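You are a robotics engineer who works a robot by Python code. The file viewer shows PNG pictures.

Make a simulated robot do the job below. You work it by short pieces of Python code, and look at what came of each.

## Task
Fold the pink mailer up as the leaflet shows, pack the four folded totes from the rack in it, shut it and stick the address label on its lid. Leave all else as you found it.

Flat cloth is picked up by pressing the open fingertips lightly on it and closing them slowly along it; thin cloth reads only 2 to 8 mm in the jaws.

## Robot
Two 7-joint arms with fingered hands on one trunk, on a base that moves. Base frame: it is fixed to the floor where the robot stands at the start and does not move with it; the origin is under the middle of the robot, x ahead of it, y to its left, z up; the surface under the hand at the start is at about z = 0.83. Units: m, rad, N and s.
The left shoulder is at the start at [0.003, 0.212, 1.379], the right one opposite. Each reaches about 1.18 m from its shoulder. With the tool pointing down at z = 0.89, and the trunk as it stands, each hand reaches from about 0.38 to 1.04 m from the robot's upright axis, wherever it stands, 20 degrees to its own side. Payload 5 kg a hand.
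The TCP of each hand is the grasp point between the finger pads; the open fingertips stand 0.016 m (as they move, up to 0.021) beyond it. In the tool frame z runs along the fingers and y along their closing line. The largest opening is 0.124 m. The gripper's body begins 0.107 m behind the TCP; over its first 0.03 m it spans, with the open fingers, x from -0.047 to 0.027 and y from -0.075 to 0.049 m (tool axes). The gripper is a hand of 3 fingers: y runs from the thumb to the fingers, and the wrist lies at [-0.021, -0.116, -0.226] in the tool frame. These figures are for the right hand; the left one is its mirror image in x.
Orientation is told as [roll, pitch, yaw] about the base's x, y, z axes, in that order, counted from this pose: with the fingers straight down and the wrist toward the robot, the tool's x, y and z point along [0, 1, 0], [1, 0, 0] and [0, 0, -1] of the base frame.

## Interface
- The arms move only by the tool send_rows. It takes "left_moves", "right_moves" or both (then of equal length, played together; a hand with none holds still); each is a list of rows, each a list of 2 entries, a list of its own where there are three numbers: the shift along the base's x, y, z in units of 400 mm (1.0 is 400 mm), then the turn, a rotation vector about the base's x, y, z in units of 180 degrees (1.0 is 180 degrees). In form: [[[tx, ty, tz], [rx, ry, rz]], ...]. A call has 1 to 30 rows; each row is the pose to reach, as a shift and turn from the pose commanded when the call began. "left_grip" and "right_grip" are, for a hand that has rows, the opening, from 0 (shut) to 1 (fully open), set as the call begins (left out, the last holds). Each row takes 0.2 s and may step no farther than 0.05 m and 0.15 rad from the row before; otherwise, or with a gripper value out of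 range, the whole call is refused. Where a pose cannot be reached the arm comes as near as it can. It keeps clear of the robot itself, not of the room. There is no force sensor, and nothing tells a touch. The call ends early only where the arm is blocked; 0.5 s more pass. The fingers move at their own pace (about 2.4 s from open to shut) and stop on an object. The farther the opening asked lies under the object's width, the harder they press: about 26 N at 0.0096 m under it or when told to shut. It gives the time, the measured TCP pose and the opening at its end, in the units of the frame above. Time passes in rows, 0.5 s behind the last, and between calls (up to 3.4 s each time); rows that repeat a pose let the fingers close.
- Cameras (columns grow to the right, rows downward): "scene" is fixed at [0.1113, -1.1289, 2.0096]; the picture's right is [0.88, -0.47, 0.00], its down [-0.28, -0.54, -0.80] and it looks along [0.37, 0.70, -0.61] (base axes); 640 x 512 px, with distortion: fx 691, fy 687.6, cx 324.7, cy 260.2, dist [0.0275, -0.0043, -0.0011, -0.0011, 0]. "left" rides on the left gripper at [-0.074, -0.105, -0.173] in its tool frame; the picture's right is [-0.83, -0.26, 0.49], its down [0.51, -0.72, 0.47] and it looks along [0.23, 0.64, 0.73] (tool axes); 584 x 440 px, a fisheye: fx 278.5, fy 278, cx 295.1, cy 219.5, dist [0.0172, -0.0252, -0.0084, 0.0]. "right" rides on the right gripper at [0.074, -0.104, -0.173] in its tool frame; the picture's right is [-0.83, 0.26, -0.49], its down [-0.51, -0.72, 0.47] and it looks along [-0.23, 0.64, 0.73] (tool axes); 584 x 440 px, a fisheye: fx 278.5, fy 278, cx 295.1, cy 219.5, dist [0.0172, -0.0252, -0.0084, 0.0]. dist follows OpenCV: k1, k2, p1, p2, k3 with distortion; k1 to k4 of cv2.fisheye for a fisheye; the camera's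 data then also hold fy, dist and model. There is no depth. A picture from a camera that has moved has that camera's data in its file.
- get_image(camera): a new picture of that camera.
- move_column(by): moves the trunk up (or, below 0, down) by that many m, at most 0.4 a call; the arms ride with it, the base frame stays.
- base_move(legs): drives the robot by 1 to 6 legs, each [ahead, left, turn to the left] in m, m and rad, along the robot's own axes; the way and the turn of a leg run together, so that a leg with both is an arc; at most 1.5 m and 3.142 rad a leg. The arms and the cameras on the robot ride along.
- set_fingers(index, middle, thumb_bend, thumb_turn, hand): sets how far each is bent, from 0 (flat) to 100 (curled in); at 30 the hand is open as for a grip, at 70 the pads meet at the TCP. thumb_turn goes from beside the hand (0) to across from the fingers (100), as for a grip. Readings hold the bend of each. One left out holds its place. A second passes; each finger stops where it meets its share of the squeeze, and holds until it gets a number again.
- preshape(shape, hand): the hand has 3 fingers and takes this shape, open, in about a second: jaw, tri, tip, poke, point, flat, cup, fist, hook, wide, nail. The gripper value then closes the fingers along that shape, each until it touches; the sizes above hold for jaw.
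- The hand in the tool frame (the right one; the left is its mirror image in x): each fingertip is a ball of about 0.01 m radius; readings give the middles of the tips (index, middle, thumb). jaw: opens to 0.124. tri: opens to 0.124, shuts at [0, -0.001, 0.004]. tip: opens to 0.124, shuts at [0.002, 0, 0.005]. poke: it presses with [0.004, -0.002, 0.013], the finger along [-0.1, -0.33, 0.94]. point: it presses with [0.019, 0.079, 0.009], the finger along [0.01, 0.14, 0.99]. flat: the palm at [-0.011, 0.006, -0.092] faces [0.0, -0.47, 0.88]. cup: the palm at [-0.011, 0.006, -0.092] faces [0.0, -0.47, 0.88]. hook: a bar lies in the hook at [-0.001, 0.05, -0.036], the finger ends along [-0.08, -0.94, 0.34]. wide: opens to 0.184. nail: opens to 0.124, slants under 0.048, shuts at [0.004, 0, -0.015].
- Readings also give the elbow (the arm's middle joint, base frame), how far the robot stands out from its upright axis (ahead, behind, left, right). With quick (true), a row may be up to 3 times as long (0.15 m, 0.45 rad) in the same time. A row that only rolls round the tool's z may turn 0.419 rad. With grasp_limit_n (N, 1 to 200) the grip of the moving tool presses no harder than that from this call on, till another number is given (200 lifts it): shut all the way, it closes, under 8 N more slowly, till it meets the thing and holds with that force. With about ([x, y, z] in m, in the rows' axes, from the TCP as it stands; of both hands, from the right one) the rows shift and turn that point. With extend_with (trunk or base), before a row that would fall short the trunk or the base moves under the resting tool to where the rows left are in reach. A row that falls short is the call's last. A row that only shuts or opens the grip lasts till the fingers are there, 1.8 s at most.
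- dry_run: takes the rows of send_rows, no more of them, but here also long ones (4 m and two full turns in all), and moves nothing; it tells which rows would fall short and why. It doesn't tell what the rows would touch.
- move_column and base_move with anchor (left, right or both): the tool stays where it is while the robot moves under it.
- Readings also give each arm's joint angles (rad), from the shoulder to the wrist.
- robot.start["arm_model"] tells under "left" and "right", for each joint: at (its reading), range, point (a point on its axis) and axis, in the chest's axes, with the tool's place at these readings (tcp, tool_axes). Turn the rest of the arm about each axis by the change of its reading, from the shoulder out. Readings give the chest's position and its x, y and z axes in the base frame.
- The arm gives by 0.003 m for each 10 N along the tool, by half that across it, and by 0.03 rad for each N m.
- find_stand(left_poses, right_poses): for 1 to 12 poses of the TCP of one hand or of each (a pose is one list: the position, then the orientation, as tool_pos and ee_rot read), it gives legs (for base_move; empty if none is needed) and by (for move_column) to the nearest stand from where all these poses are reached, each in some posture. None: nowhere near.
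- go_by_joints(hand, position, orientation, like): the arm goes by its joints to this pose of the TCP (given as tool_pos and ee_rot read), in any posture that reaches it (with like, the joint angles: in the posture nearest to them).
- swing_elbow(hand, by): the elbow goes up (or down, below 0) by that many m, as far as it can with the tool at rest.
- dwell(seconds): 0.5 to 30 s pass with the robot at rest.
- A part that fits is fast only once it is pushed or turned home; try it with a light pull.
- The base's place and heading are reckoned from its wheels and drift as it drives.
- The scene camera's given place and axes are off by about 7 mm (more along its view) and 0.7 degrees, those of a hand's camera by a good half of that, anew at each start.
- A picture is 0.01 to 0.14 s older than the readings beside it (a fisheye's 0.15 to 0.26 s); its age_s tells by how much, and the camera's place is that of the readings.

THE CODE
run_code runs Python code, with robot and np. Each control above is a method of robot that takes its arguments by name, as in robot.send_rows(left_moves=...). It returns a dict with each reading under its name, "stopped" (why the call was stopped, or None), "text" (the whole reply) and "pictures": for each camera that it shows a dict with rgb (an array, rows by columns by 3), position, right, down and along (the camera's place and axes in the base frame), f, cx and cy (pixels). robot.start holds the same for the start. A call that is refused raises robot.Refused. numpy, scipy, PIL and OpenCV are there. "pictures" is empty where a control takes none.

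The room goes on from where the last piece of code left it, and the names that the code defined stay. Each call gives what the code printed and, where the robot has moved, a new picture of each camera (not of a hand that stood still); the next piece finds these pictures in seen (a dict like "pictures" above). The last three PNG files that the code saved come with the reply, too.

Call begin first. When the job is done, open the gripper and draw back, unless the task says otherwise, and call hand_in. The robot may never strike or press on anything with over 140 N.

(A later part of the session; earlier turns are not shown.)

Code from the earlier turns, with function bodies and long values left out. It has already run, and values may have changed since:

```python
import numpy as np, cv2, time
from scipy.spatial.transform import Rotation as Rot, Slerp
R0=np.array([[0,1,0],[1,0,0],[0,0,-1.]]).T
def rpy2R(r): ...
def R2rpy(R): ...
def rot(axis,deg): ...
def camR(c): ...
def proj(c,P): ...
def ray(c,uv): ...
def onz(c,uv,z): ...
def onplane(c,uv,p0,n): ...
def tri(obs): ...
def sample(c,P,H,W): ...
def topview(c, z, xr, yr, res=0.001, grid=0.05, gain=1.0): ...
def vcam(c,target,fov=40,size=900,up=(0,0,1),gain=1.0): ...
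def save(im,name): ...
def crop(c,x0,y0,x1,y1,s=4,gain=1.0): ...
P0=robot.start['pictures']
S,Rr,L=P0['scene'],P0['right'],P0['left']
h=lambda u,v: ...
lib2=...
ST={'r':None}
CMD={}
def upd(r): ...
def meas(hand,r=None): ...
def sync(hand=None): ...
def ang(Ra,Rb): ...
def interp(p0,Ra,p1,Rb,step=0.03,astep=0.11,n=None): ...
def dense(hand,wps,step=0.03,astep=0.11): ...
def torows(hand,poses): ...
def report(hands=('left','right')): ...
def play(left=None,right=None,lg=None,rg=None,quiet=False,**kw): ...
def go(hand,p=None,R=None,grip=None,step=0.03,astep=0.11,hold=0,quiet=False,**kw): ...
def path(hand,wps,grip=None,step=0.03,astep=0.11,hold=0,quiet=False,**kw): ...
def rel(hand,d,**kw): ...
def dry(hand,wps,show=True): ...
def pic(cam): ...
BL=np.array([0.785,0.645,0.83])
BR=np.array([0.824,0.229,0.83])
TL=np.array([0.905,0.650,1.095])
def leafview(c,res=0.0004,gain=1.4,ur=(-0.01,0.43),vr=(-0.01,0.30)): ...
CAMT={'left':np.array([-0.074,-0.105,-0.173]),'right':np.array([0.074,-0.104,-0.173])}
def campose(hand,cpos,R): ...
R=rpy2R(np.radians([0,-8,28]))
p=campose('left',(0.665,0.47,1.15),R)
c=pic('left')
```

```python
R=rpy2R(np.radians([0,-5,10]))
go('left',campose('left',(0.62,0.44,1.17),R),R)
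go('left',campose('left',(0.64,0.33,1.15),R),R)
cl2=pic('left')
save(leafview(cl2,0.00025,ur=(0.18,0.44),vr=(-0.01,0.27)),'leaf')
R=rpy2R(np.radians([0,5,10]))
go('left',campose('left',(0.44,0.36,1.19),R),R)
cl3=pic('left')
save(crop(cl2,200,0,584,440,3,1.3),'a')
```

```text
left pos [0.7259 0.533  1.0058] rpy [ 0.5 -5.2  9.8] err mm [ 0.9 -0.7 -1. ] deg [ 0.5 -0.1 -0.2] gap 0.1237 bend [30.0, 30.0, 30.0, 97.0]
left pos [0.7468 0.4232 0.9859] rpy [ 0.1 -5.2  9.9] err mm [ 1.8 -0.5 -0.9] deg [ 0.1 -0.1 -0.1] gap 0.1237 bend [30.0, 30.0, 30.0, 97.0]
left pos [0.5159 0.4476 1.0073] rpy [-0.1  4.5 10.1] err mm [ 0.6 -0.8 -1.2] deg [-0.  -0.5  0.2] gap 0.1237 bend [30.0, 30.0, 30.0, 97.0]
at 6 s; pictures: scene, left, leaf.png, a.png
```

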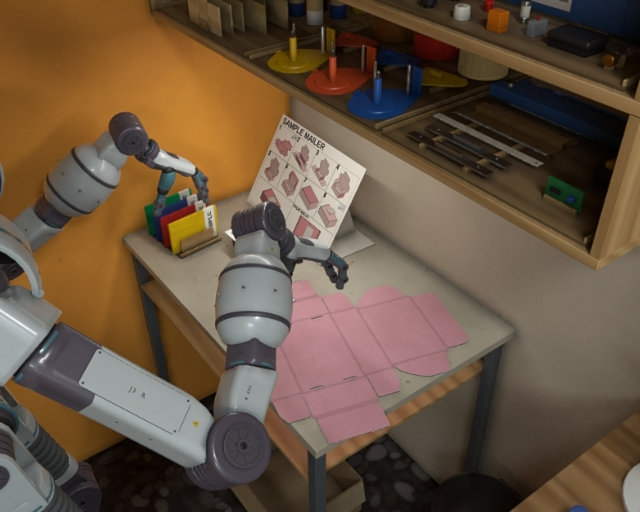

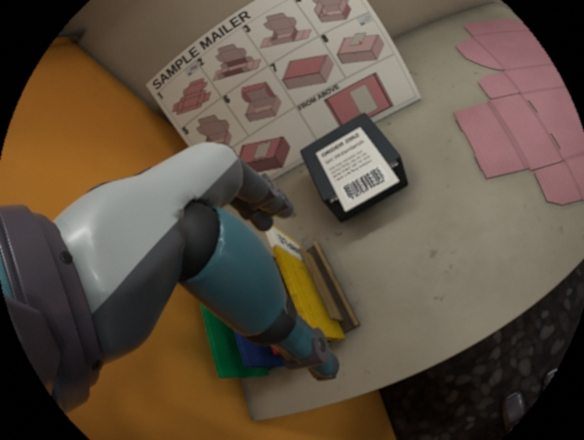

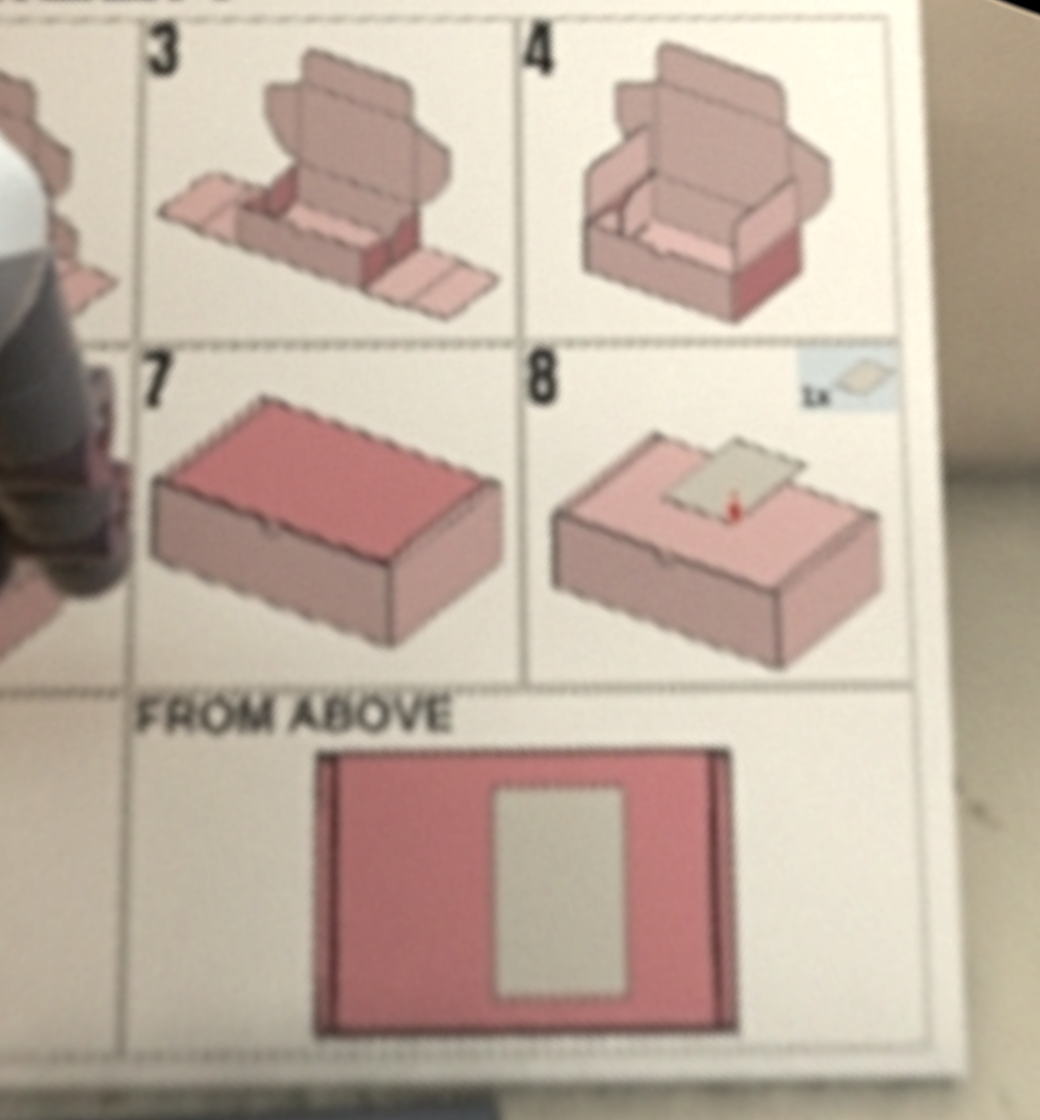

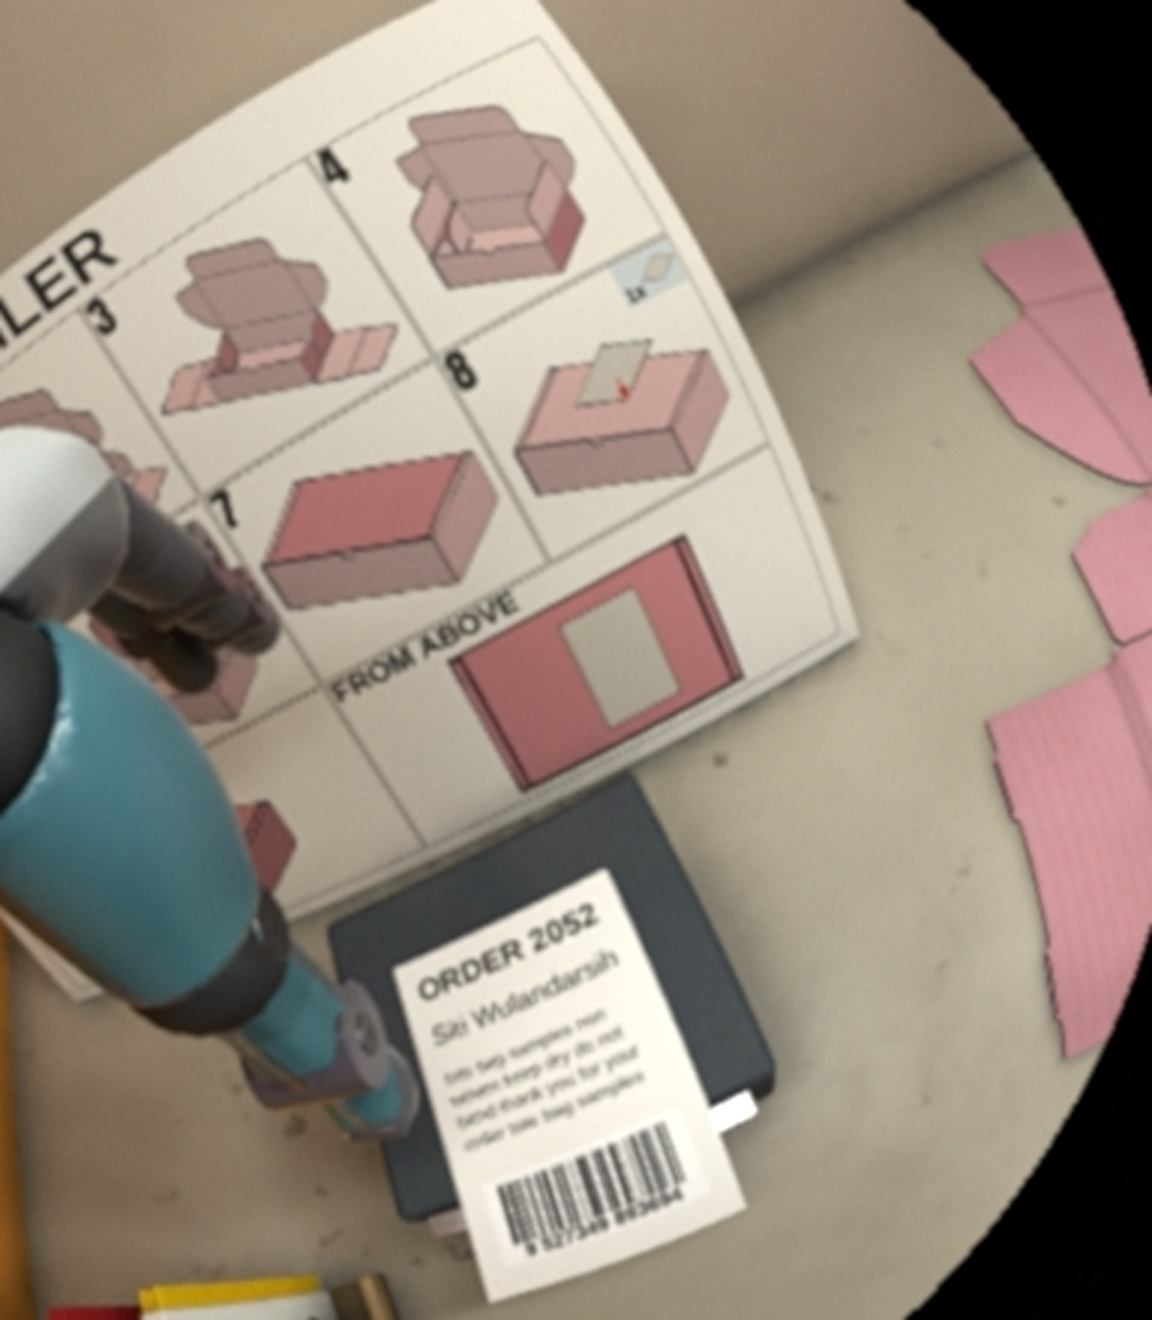

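```python
VW={}
def snap(name,cam):
    c=pic(cam); c['cam']=cam
    if cam!='scene': c['tool']=meas(cam)
    VW[name]=c; return c
for n,c in (('s0',S),('r0',Rr),('l0',L)):
    c['cam']={'s':'scene','r':'right','l':'left'}[n[0]]; VW[n]=c
poses=[('r1',(0.55,-0.12,1.22),(0,12,-30)),('r2',(0.72,-0.14,1.15),(0,20,-35)),('r3',(0.50,-0.25,1.12),(0,5,-10))]
for n,cp,e in poses:
    R=rpy2R(np.radians(e)); go('right',campose('right',cp,R),R); snap(n,'right')
R=rpy2R(np.radians([0,0,-10])); go('right',(0.45,-0.50,1.02),R)
poses=[('l1',(0.52,0.10,1.2),(0,8,5)),('l2',(0.62,-0.02,1.17),(0,18,25)),('l3',(0.72,0.08,1.12),(0,18,0))]
for n,cp,e in poses:
    R=rpy2R(np.radians(e)); go('left',campose('left',cp,R),R); snap(n,'left')
save(np.vstack([np.hstack([VW[k]['rgb'] for k in ('r1','r2','r3')]),np.hstack([VW[k]['rgb'] for k in ('l1','l2','l3')])]),'a')
```

```text
right pos [ 0.5722 -0.2151  1.0294] rpy [  0.2  12.  -30.3] err mm [2.3 1.9 0.2] deg [ 0.2 -0.1 -0.3] gap 0.1237 bend [30.0, 30.0, 30.0, 97.0]
right pos [ 0.7098 -0.2222  0.9506] rpy [  0.3  20.  -35.1] err mm [ 0.7  0.5 -1.3] deg [ 0.2 -0.2 -0.2] gap 0.1238 bend [30.0, 30.0, 30.0, 97.0]
right pos [ 0.5742 -0.3382  0.9378] rpy [ -0.2   5.2 -10. ] err mm [-0.1  0.  -0.8] deg [-0.1  0.2  0. ] gap 0.1238 bend [30.0, 30.0, 30.0, 97.0]
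right pos [ 0.451  -0.4985  1.0189] rpy [  0.1   0.1 -10.3] err mm [ 1.   1.5 -1.1] deg [ 0.1  0.1 -0.3] gap 0.1238 bend [30.0, 30.0, 30.0, 97.0]
left pos [0.5933 0.1781 1.015 ] rpy [0.1 8.2 5.1] err mm [ 0.2 -2.6  0.9] deg [0.  0.2 0.1] gap 0.1237 bend [30.0, 30.0, 30.0, 97.0]
left pos [0.6315 0.0666 0.973 ] rpy [ 0.3 18.2 24.9] err mm [ 0.7 -0.1 -0. ] deg [ 0.2  0.3 -0.2] gap 0.1237 bend [30.0, 30.0, 30.0, 97.0]
left pos [0.7645 0.1513 0.923 ] rpy [-0.2 18.2  0.2] err mm [-1.9 -2.7 -0. ] deg [-0.2  0.2  0.2] gap 0.1237 bend [30.0, 30.0, 30.0, 97.0]
at 20 s; pictures: scene, right, left, a.png
```

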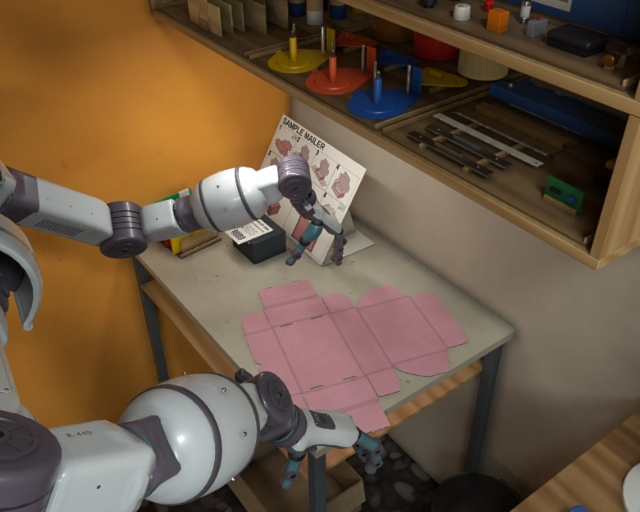

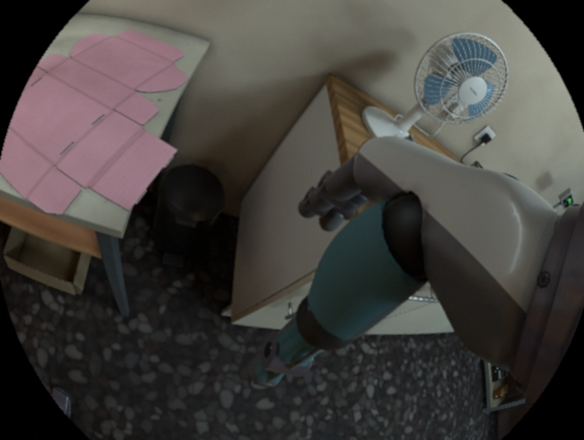

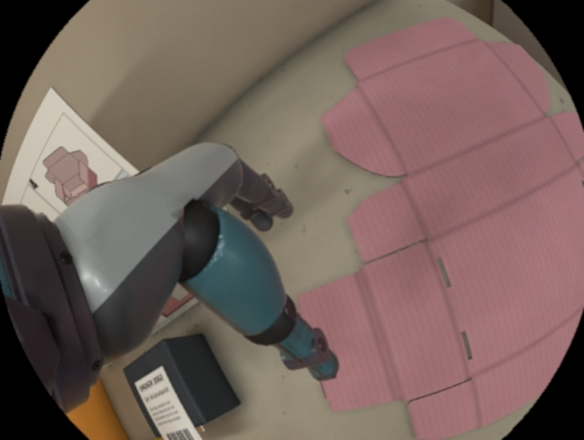

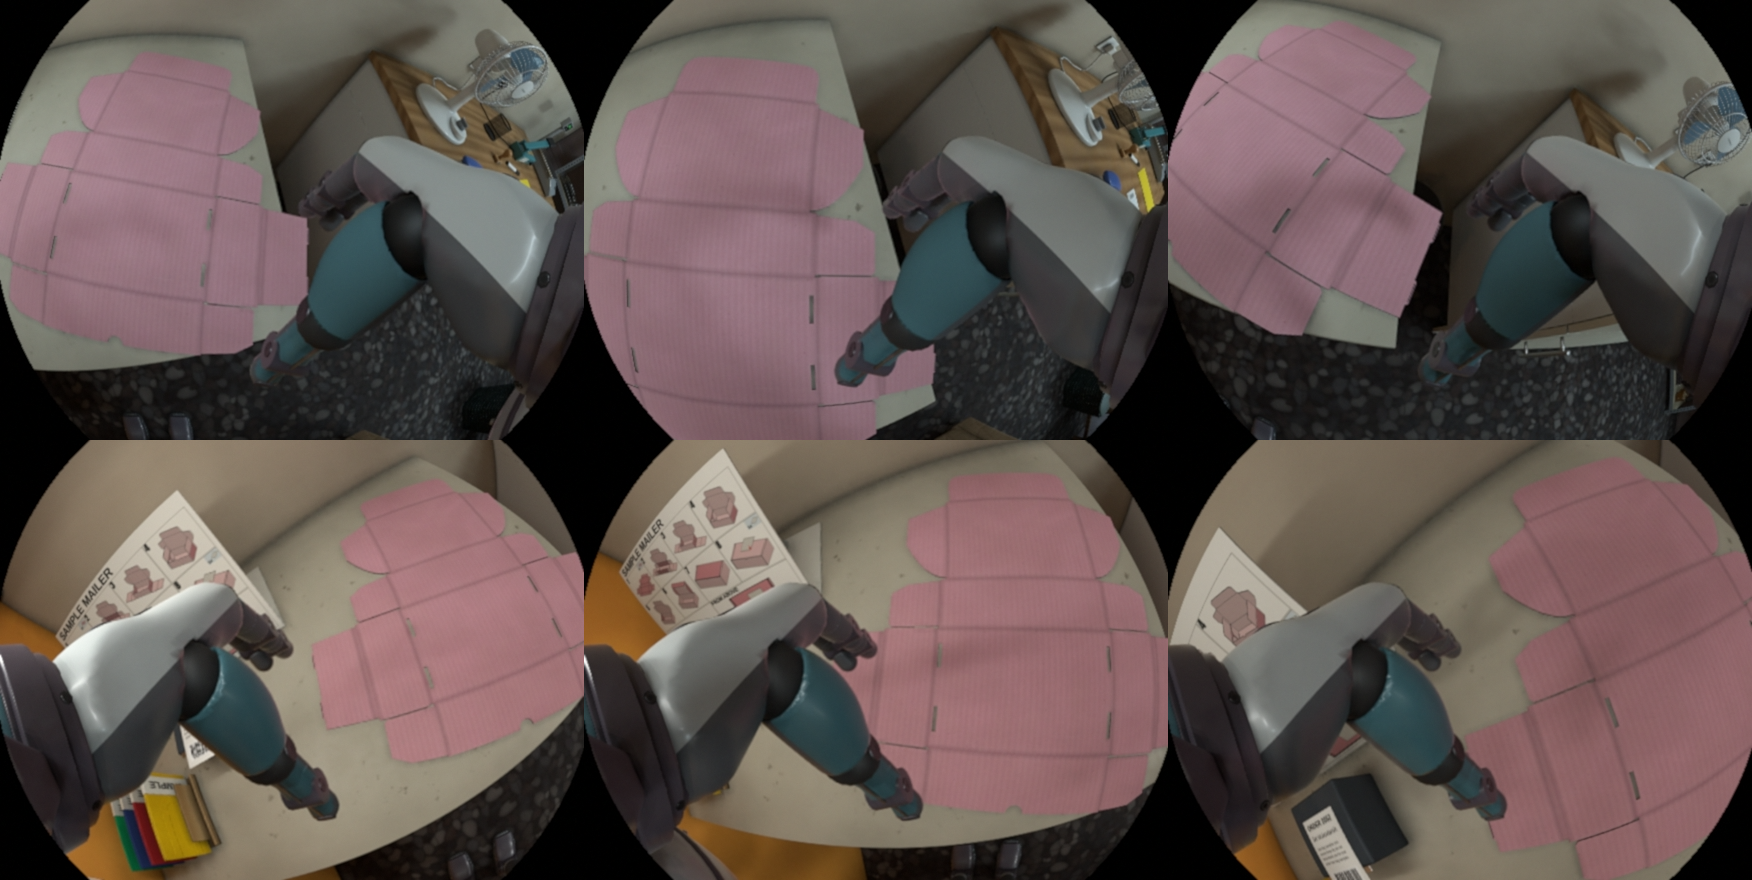

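```python
VW['s1']=dict(seen['scene'],cam='scene')
save(topview(VW['l2'],0.831,(0.45,1.06),(-0.38,0.25),0.0005,gain=1.4),'t1')
save(topview(VW['r1'],0.831,(0.45,1.06),(-0.38,0.25),0.0005,gain=1.4),'t2')
save(topview(VW['r3'],0.831,(0.45,1.06),(-0.38,0.25),0.0005,gain=1.4),'t3')
for k in ('r1','l1'):
    c=VW[k]; p,R=c['tool']; print(R.T@(c['position']-p), R.T@camR(c))
```

```text
[ 0.07271114 -0.10327581 -0.1720326 ] [[-0.82819162 -0.50972954 -0.23296873]
 [ 0.26379391 -0.72130266  0.64041802]
 [-0.49448095  0.46893311  0.73184037]]
[-0.07143528 -0.10419602 -0.17308822] [[-0.83142124  0.50554196  0.23057764]
 [-0.2611843  -0.72184893  0.64087197]
 [ 0.4904299   0.47261131  0.73220015]]
at 20 s; pictures: t1.png, t2.png, t3.png
```

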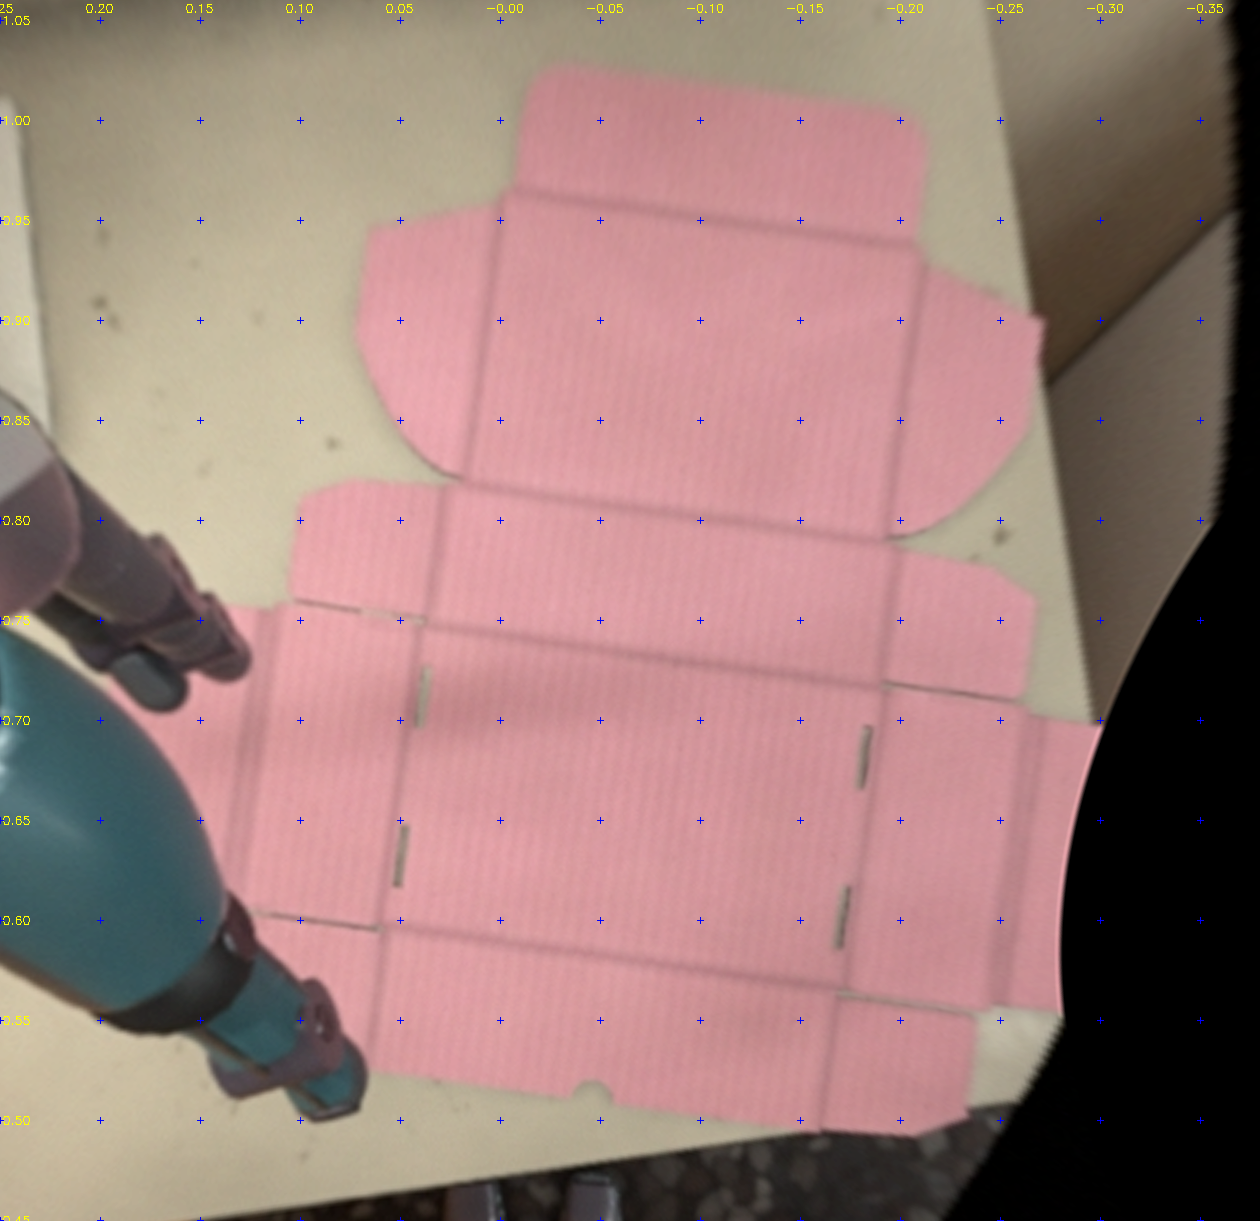

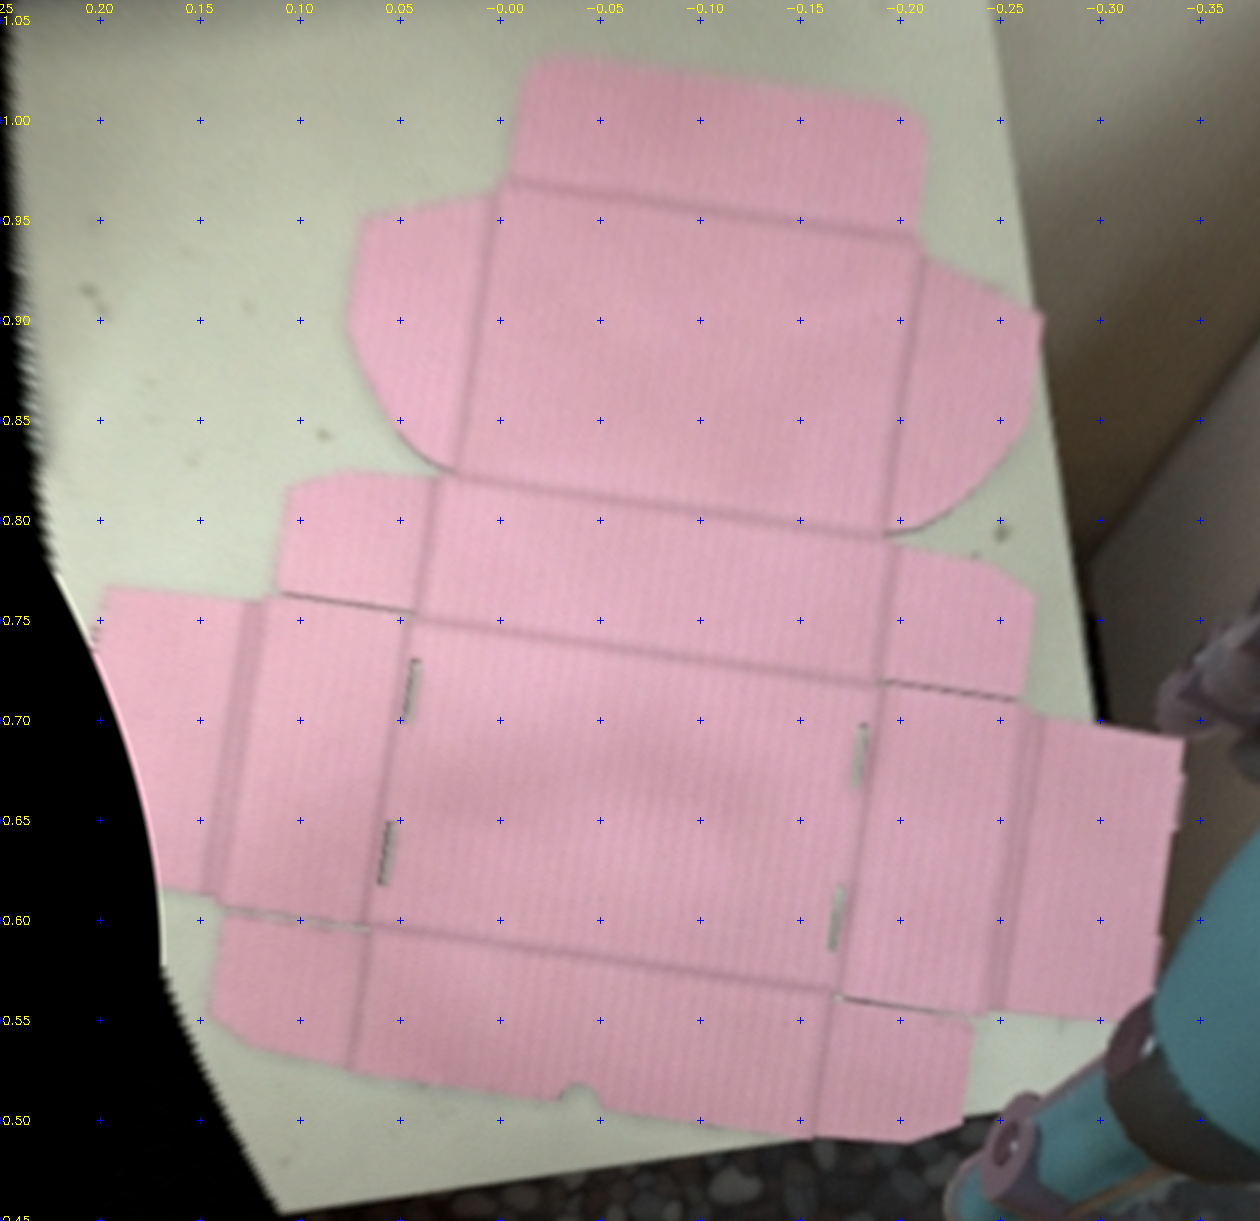

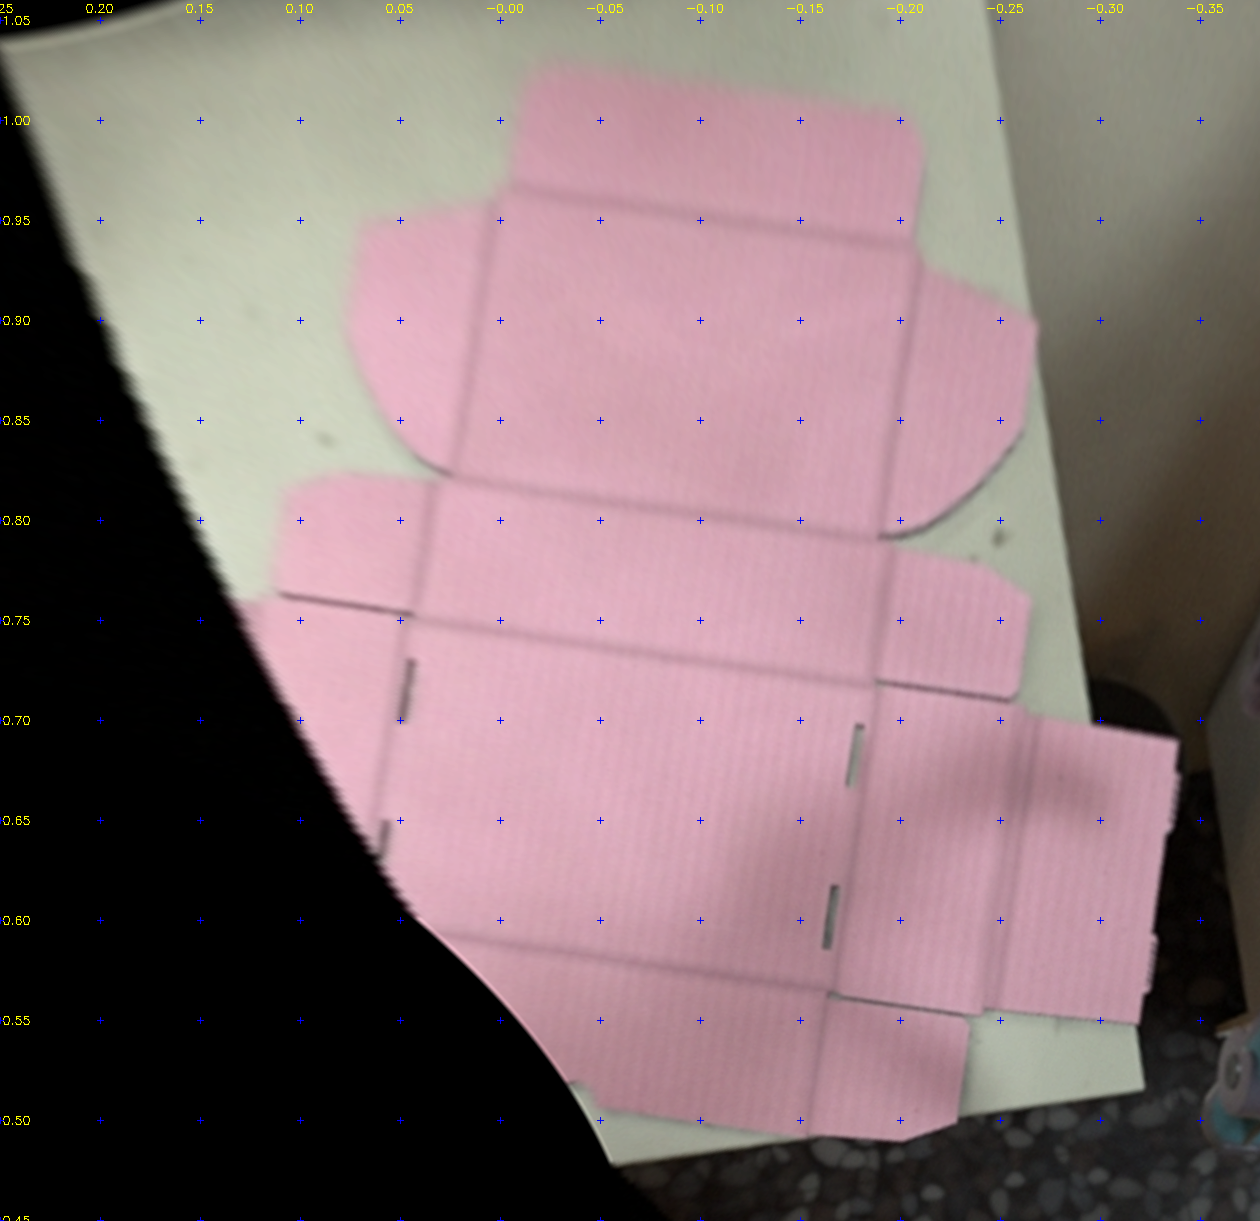

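```python
from scipy.optimize import least_squares
def patch(c,x,y,z,half,res=0.0005):
    g=np.arange(-half,half+1)*res
    Y,X=np.meshgrid(y-g,x-g); P=np.stack([X,Y,np.full_like(X,z)],-1)
    uv=proj(c,P.reshape(-1,3)); H,W=c['rgb'].shape[:2]
    if uv[:,0].min()<2 or uv[:,1].min()<2 or uv[:,0].max()>W-3 or uv[:,1].max()>H-3: return None
    im=sample(c,P,*X.shape).astype(np.float32)
    return im
def feat(im):
    im=np.log(im+5); g=im[...,1]; d=im[...,0]-im[...,1]
    a=cv2.GaussianBlur(im[...,0],(0,0),1.5)-cv2.GaussianBlur(im[...,0],(0,0),8)
    b=cv2.GaussianBlur(d,(0,0),1.5)
    return np.dstack([a*1.5,b*0.6]).astype(np.float32)
px=lambda u,v:(1.06-v*0.0005,0.25-u*0.0005)
FP=[px(*q) for q in [(412,690),(387,853),(860,755),(837,917),(415,615),(368,928),(882,682),(838,995),(445,475),(890,538),(505,190),(918,245),(578,1092),(1040,318),(362,218),(283,592),(1020,700),(213,1015),(1033,597),(975,1015),(1003,533),(325,435),(545,58),(915,112),(350,1068),(1184,738),(105,587)]]
obs=[]
ref=VW['r1']
for i,(x,y) in enumerate(FP):
    T=patch(ref,x,y,0.831,36)
    if T is None: continue
    T=feat(T)
    for k,c in VW.items():
        I=patch(c,x,y,0.831,36+30)
        if I is None: continue
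        m=cv2.matchTemplate(feat(I),T,cv2.TM_CCOEFF_NORMED)
        _,mx,_,(u,v)=cv2.minMaxLoc(m)
        if mx<0.8 or min(u,v)<1 or max(u,v)>=m.shape[0]-1: continue
        du=0.5*(m[v,u-1]-m[v,u+1])/(m[v,u-1]-2*m[v,u]+m[v,u+1]); dv=0.5*(m[v-1,u]-m[v+1,u])/(m[v-1,u]-2*m[v,u]+m[v+1,u])
        P=[x-(v+dv-30)*0.0005,y-(u+du-30)*0.0005,0.831]
        obs.append((i,k,proj(c,P)[0]))
from collections import Counter
print(Counter(o[1] for o in obs))
CAL={k:np.zeros(6) for k in ('left','right','scene')}
def corr(c,cal=None):
    d=(cal or CAL)[c['cam']]; R=camR(c); R2=R@Rot.from_rotvec(d[3:]).as_matrix()
    o=dict(c); o['position']=np.array(c['position'])+R@d[:3]; o['right'],o['down'],o['along']=R2.T; return o
keys=[k for k in VW if k[0]!='s']
def unpack(v):
    cal={'left':v[0:6],'right':v[6:12],'scene':v[12:18]}; z=v[18]
    F=v[19:19+2*len(FP)].reshape(-1,2); J=v[19+2*len(FP):].reshape(-1,6); return cal,z,F,J
def res(v):
    cal,z,F,J=unpack(v); out=[]
    for k,c in VW.items():
        cc=dict(cal)
        if k in keys: cc[c['cam']]=cal[c['cam']]+J[keys.index(k)]
        c2=corr(c,cc); o=[q for q in obs if q[1]==k]
        if not o: continue
        P=np.array([[*F[q[0]],z] for q in o]); out.append(((proj(c2,P)-np.array([q[2] for q in o]))/0.5).ravel())
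    out+= [v[0:3]/0.003,v[3:6]/0.006,v[6:9]/0.003,v[9:12]/0.006,v[12:15]/0.008,v[15:18]/0.012,(F-np.array(FP)).ravel()/0.05,(J[:,:3]/0.0005).ravel(),(J[:,3:]/0.0015).ravel()]
    return np.concatenate(out)
v0=np.concatenate([np.zeros(18),[0.831],np.array(FP).ravel(),np.zeros(6*len(keys))])
sol=least_squares(res,v0,loss='soft_l1',x_scale=0.003)
cal,z,F,J=unpack(sol.x); print({k:(v*1000).round(1) for k,v in cal.items()},z); print((J*1000).round(1))
r=res(sol.x)[:2*len(obs)]*0.5; print('rms',r.std(),np.abs(r).max())
cov=np.linalg.inv(sol.jac.T@sol.jac); print((np.sqrt(np.diag(cov))[:21]*1000).round(1))
```

```text
Counter({'r1': 25, 'l2': 21, 's1': 20, 'r3': 19, 'l1': 19, 's0': 18, 'r2': 17, 'r0': 14, 'l3': 12, 'l0': 7})
{'left': array([-2.3, -1. , -0.2, -1.7,  1.3, -1.3]), 'right': array([-0.9,  2.8,  5.3, 10.5,  1.1, -1.5]), 'scene': array([-2.4,  1.8, -3.1,  4.4,  6.5,  9.2])} 0.8309961369658838
[[-0.1 -0.4  0.7  0.9  0.5  0.2]
 [ 0.1 -0.2 -0.3  0.7  2.  -0.6]
 [ 0.1  0.7 -0.1 -0.7 -0.6  0. ]
 [-1.2 -0.6  0.2 -0.4 -1.3 -1.7]
 [ 0.9  0.5 -0.7  0.6  2.   0.9]
 [ 1.1 -0.4  0.3 -1.1 -0.1 -1. ]
 [-0.6  0.2 -0.5  2.3 -0.6  1.5]
 [-0.2  0.3  0.4 -1.9 -0.5  0.3]]
rms 0.27322747510792267 1.5385500040727322
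[1.9 1.6 2.1 2.4 2.4 2.4 1.8 1.6 2.1 2.1 2.3 2.4 5.  4.5 4.8 2.5 2.9 2.4
 2.2 1.5 1.6]
at 20 s; pictures: none, as the robot has not moved
```

```python
CAL.update({k:v.copy() for k,v in cal.items()})
def snap(name,cam):
    c=pic(cam); c['cam']=cam
    if cam!='scene': c['tool']=meas(cam)
    VW[name]=c; return corr(c)
def V(name): return corr(VW[name])
def SE(cam): return corr(dict(seen[cam],cam=cam))
print(F.round(4))
ctr=F[:4].mean(0); d=(F[0]+F[1]-F[2]-F[3])/2; th=np.arctan2(-d[0],d[1]); print(ctr,np.degrees(th))
BOX={'c':np.array([*ctr,0.829]),'th':th}
def B2W(q,box=None):
    box=box or BOX; return box['c']+np.array(q,float)@rot('z',np.degrees(box['th'])).T
def W2B(p,box=None):
    box=box or BOX; return (np.array(p,float)-box['c'])@rot('z',np.degrees(box['th']))
def boxview(c,z,ar,br,res=0.0005,grid=0.02,gain=1.4,box=None):
    xs=np.arange(ar[1],ar[0],-res); ys=np.arange(br[1],br[0],-res)
    Y,X=np.meshgrid(ys,xs); P=B2W(np.stack([X,Y,np.full_like(X,z)],-1),box)
    im=np.clip(sample(c,P,*X.shape)*gain,0,255).astype(np.uint8).copy()
    if grid:
        for x in np.arange(np.ceil(ar[0]/grid)*grid,ar[1],grid):
            r=int(round((ar[1]-x)/res)); cv2.putText(im,'%d'%round(x*1000),(2,r+4),0,0.4,(255,255,0),1)
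            for y in np.arange(np.ceil(br[0]/grid)*grid,br[1],grid):
                cv2.drawMarker(im,(int(round((br[1]-y)/res)),r),(0,0,255),cv2.MARKER_CROSS,5,1)
        for y in np.arange(np.ceil(br[0]/grid)*grid,br[1],grid):
            cv2.putText(im,'%d'%round(y*1000),(int(round((br[1]-y)/res))-12,12),0,0.4,(255,255,0),1)
    return im
save(boxview(V('r1'),0.002,(-0.18,0.40),(-0.30,0.30)),'t1')
save(boxview(V('r3'),0.002,(-0.16,0.16),(-0.30,0.0),0.00025,0.01),'t2')
save(topview(V('s1'),0.829,(0.3,1.15),(-0.4,0.7),0.001,gain=1.2),'t3')
```

```text
[[ 0.713   0.0403]
 [ 0.6328  0.0513]
 [ 0.6827 -0.1807]
 [ 0.603  -0.1699]
 [ 0.7507  0.0394]
 [ 0.5956  0.061 ]
 [ 0.7188 -0.1917]
 [ 0.5642 -0.1707]
 [ 0.8205  0.0255]
 [ 0.7901 -0.1954]
 [ 0.9639 -0.0031]
 [ 0.937  -0.2088]
 [ 0.5155 -0.0431]
 [ 0.9007 -0.2696]
 [ 0.9491  0.0677]
 [ 0.762   0.1051]
 [ 0.7101 -0.2598]
 [ 0.5525  0.1435]
 [ 0.7619 -0.2642]
 [ 0.5546 -0.2383]
 [ 0.7934 -0.2516]
 [ 0.8403  0.0858]
 [ 1.03   -0.0231]
 [ 1.004  -0.2071]
 [ 0.5267  0.0693]
 [ 0.6912 -0.3409]
 [ 0.7665  0.1975]]
[ 0.65789436 -0.06475015] -7.728932197906349
at 20 s; pictures: t1.png, t2.png, t3.png
```

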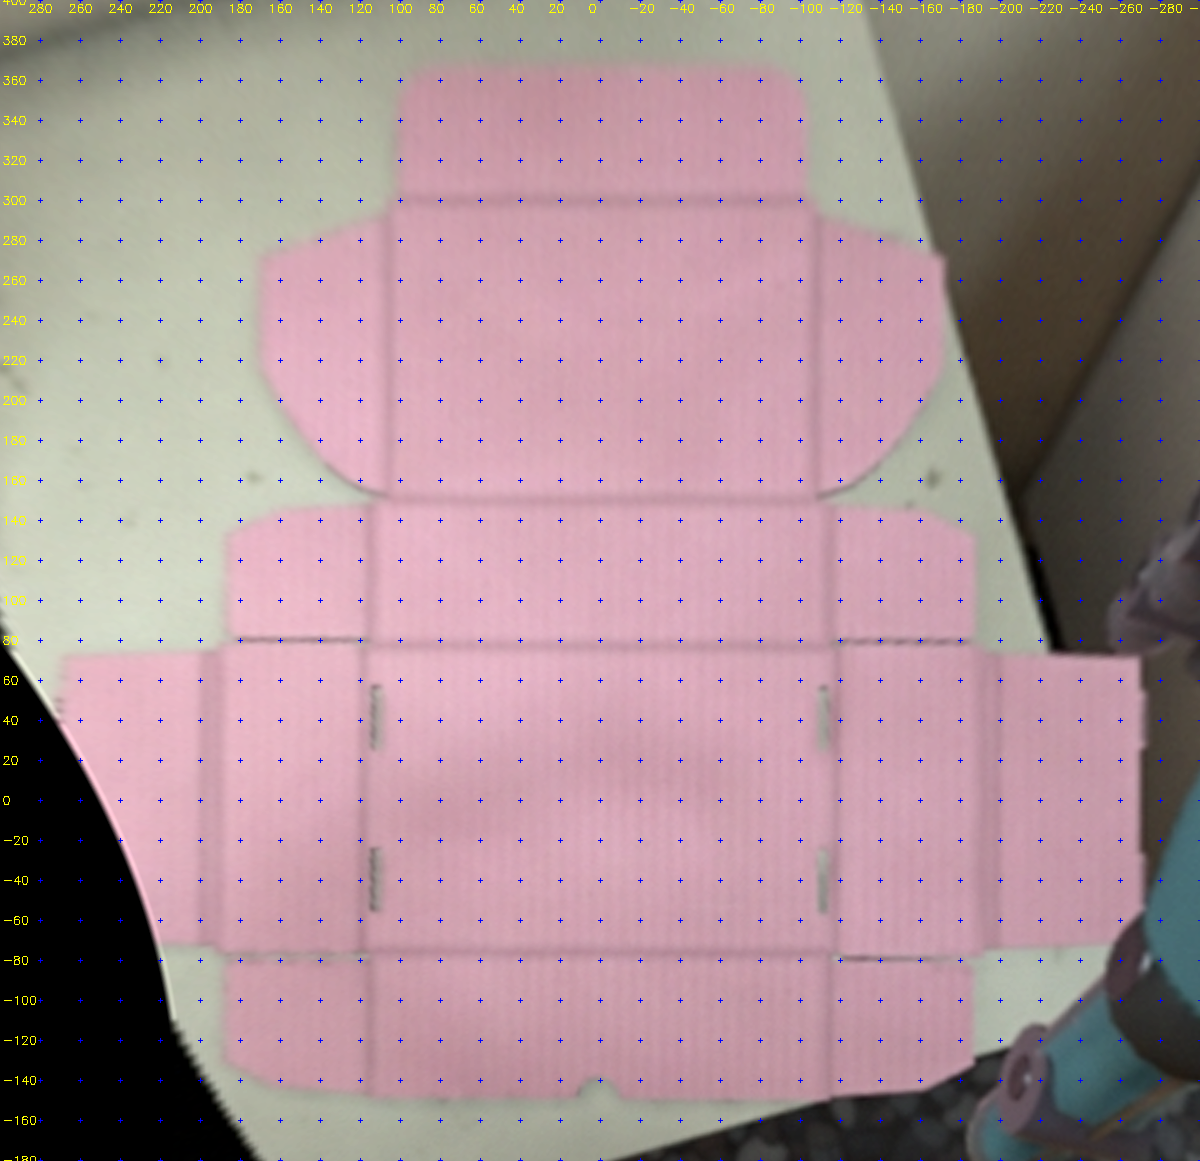

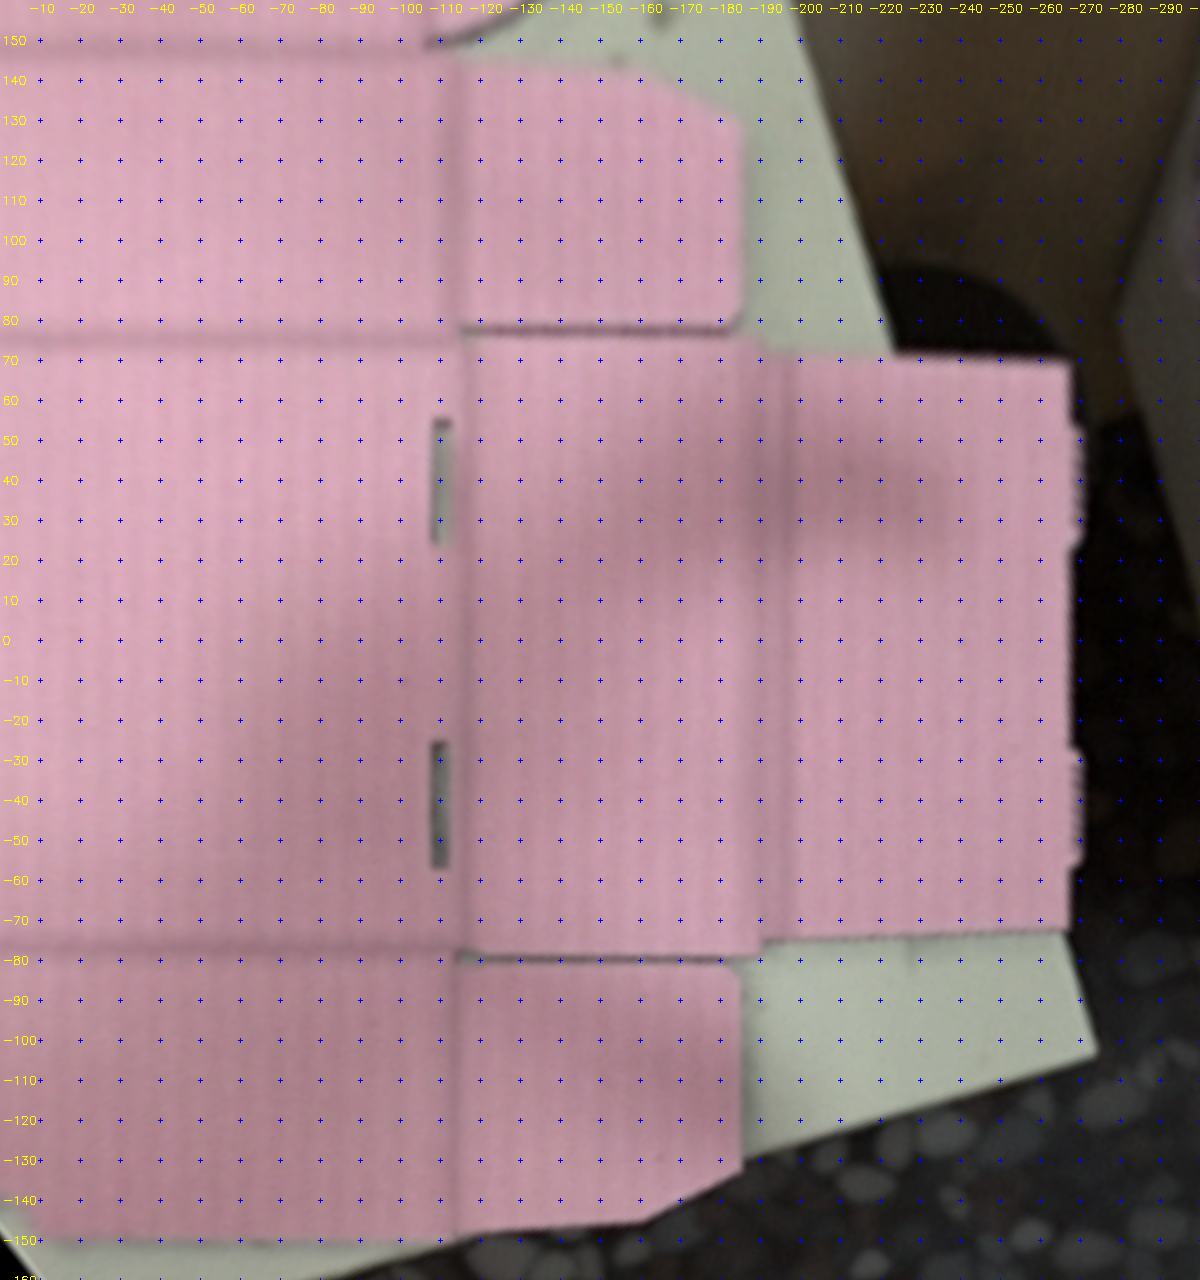

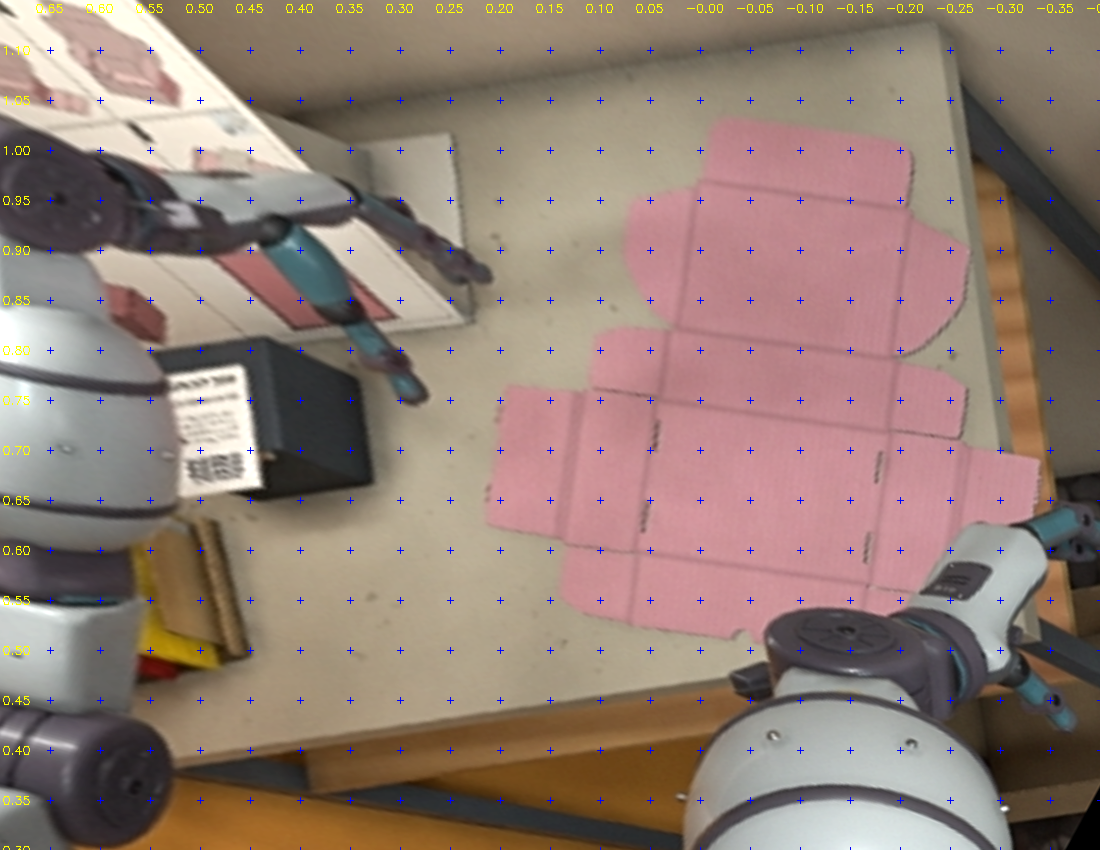

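```python
CAMR={k:VW[k[0]+'1']['tool'][1].T@camR(VW[k[0]+'1']) for k in ('left','right')}
def camat(hand,p,R):
    c=dict(VW[hand[0]+'1']); c['position']=p+R@CAMT[hand]; c['right'],c['down'],c['along']=(R@CAMR[hand]).T; return c
E=lambda r,p,y: rpy2R(np.radians([r,p,y]))
R=E(0,-25,-50); p=campose('left',(0.60,0.16,1.13),R); print(p)
c=camat('left',p,R)
pr=np.array([0.64,-0.12,1.0])
print(proj(c,[pr,pr+R0@[0,0.14,-0.02],pr+R0@[0,-0.08,0],pr+R0@[-0.021,-0.116,-0.226]]))
dry('left',[(p,R)])
```

```text
[0.76485255 0.07865994 1.01758367]
[[480.85822235 131.96848254]
 [365.33996369 145.83943038]
 [547.30524359 118.52919304]
 [461.12534582 -88.79139849]]
every row is in reach
left fingertips at the last pose, as now bent (base frame): [[0.8, 0.021, 1.044], [0.82, 0.036, 1.044], [0.723, 0.127, 0.986]]
at 20 s; pictures: scene
```

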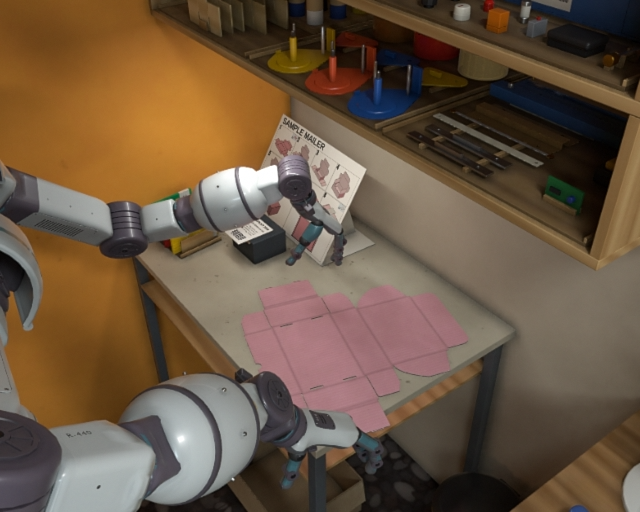

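```python
R=E(15,-45,-45); p=campose('left',(0.60,0.20,1.06),R); print(p, p+R@[0.021,-0.116,-0.226])
c=camat('left',p,R)
pr=np.array([0.64,-0.13,0.93])
print(proj(c,[pr,pr+R0@[0,0.14,-0.02],pr+R0@[0,-0.08,0],pr+R0@[-0.021,-0.116,-0.226]]))
dry('left',[(p,R)])
```

```text
[0.80868042 0.15572786 1.02962795] [0.61179559 0.29857747 1.10580771]
[[ 581.26597644  123.80090027]
 [ 494.61472155  153.56625127]
 [ 610.91236428  102.66565893]
 [ 512.87448966 -119.98760964]]
every row is in reach
left fingertips at the last pose, as now bent (base frame): [[0.842, 0.111, 1.076], [0.857, 0.13, 1.08], [0.774, 0.19, 0.977]]
at 20 s; pictures: scene
```

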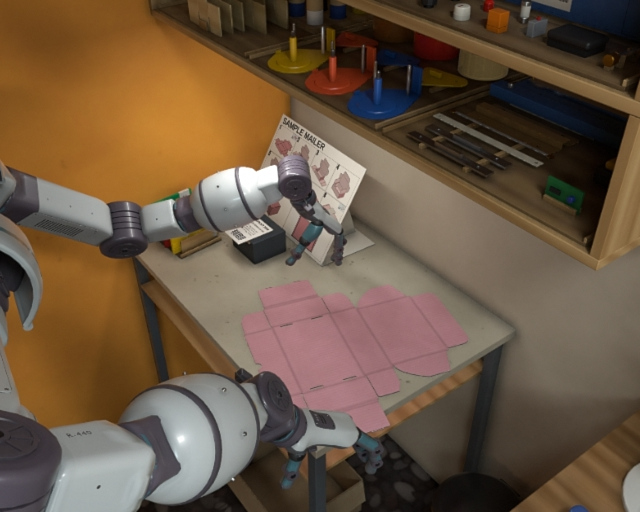

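```python
def aim(hand,cpos,target,uv,Rn):
    c=camat(hand,np.zeros(3),Rn); d=ray(c,uv)[0]; t=np.array(target,float)-cpos; t/=np.linalg.norm(t)
    ax=np.cross(d,t); R=Rot.from_rotvec(ax/np.linalg.norm(ax)*np.arccos(d@t)).as_matrix()@Rn
    return campose(hand,cpos,R),R
pr=np.array([0.64,-0.15,0.93])
p,R=aim('left',np.array([0.62,0.18,1.08]),pr+[0,0,0.09],(450,190),E(0,-40,-50)); print(p,np.degrees(R2rpy(R)),p+R@[0.021,-0.116,-0.226])
c=camat('left',p,R)
print(proj(c,[pr,pr+R0@[0,0.14,-0.02],pr+R0@[0,-0.08,0],pr+R0@[-0.021,-0.116,-0.226]]))
dry('left',[(p,R)])
```

```text
[0.75838137 0.02262669 1.02985782] [-10.47562084 -46.51545815 -60.04380904] [0.69288197 0.25992067 1.09599704]
[[471.93647862 258.98329415]
 [368.12829611 272.77861242]
 [529.60077682 239.20701413]
 [482.32711005  49.00954091]]
every row is in reach
left fingertips at the last pose, as now bent (base frame): [[0.775, -0.027, 1.08], [0.799, -0.019, 1.077], [0.734, 0.063, 0.976]]
at 20 s; pictures: scene
```

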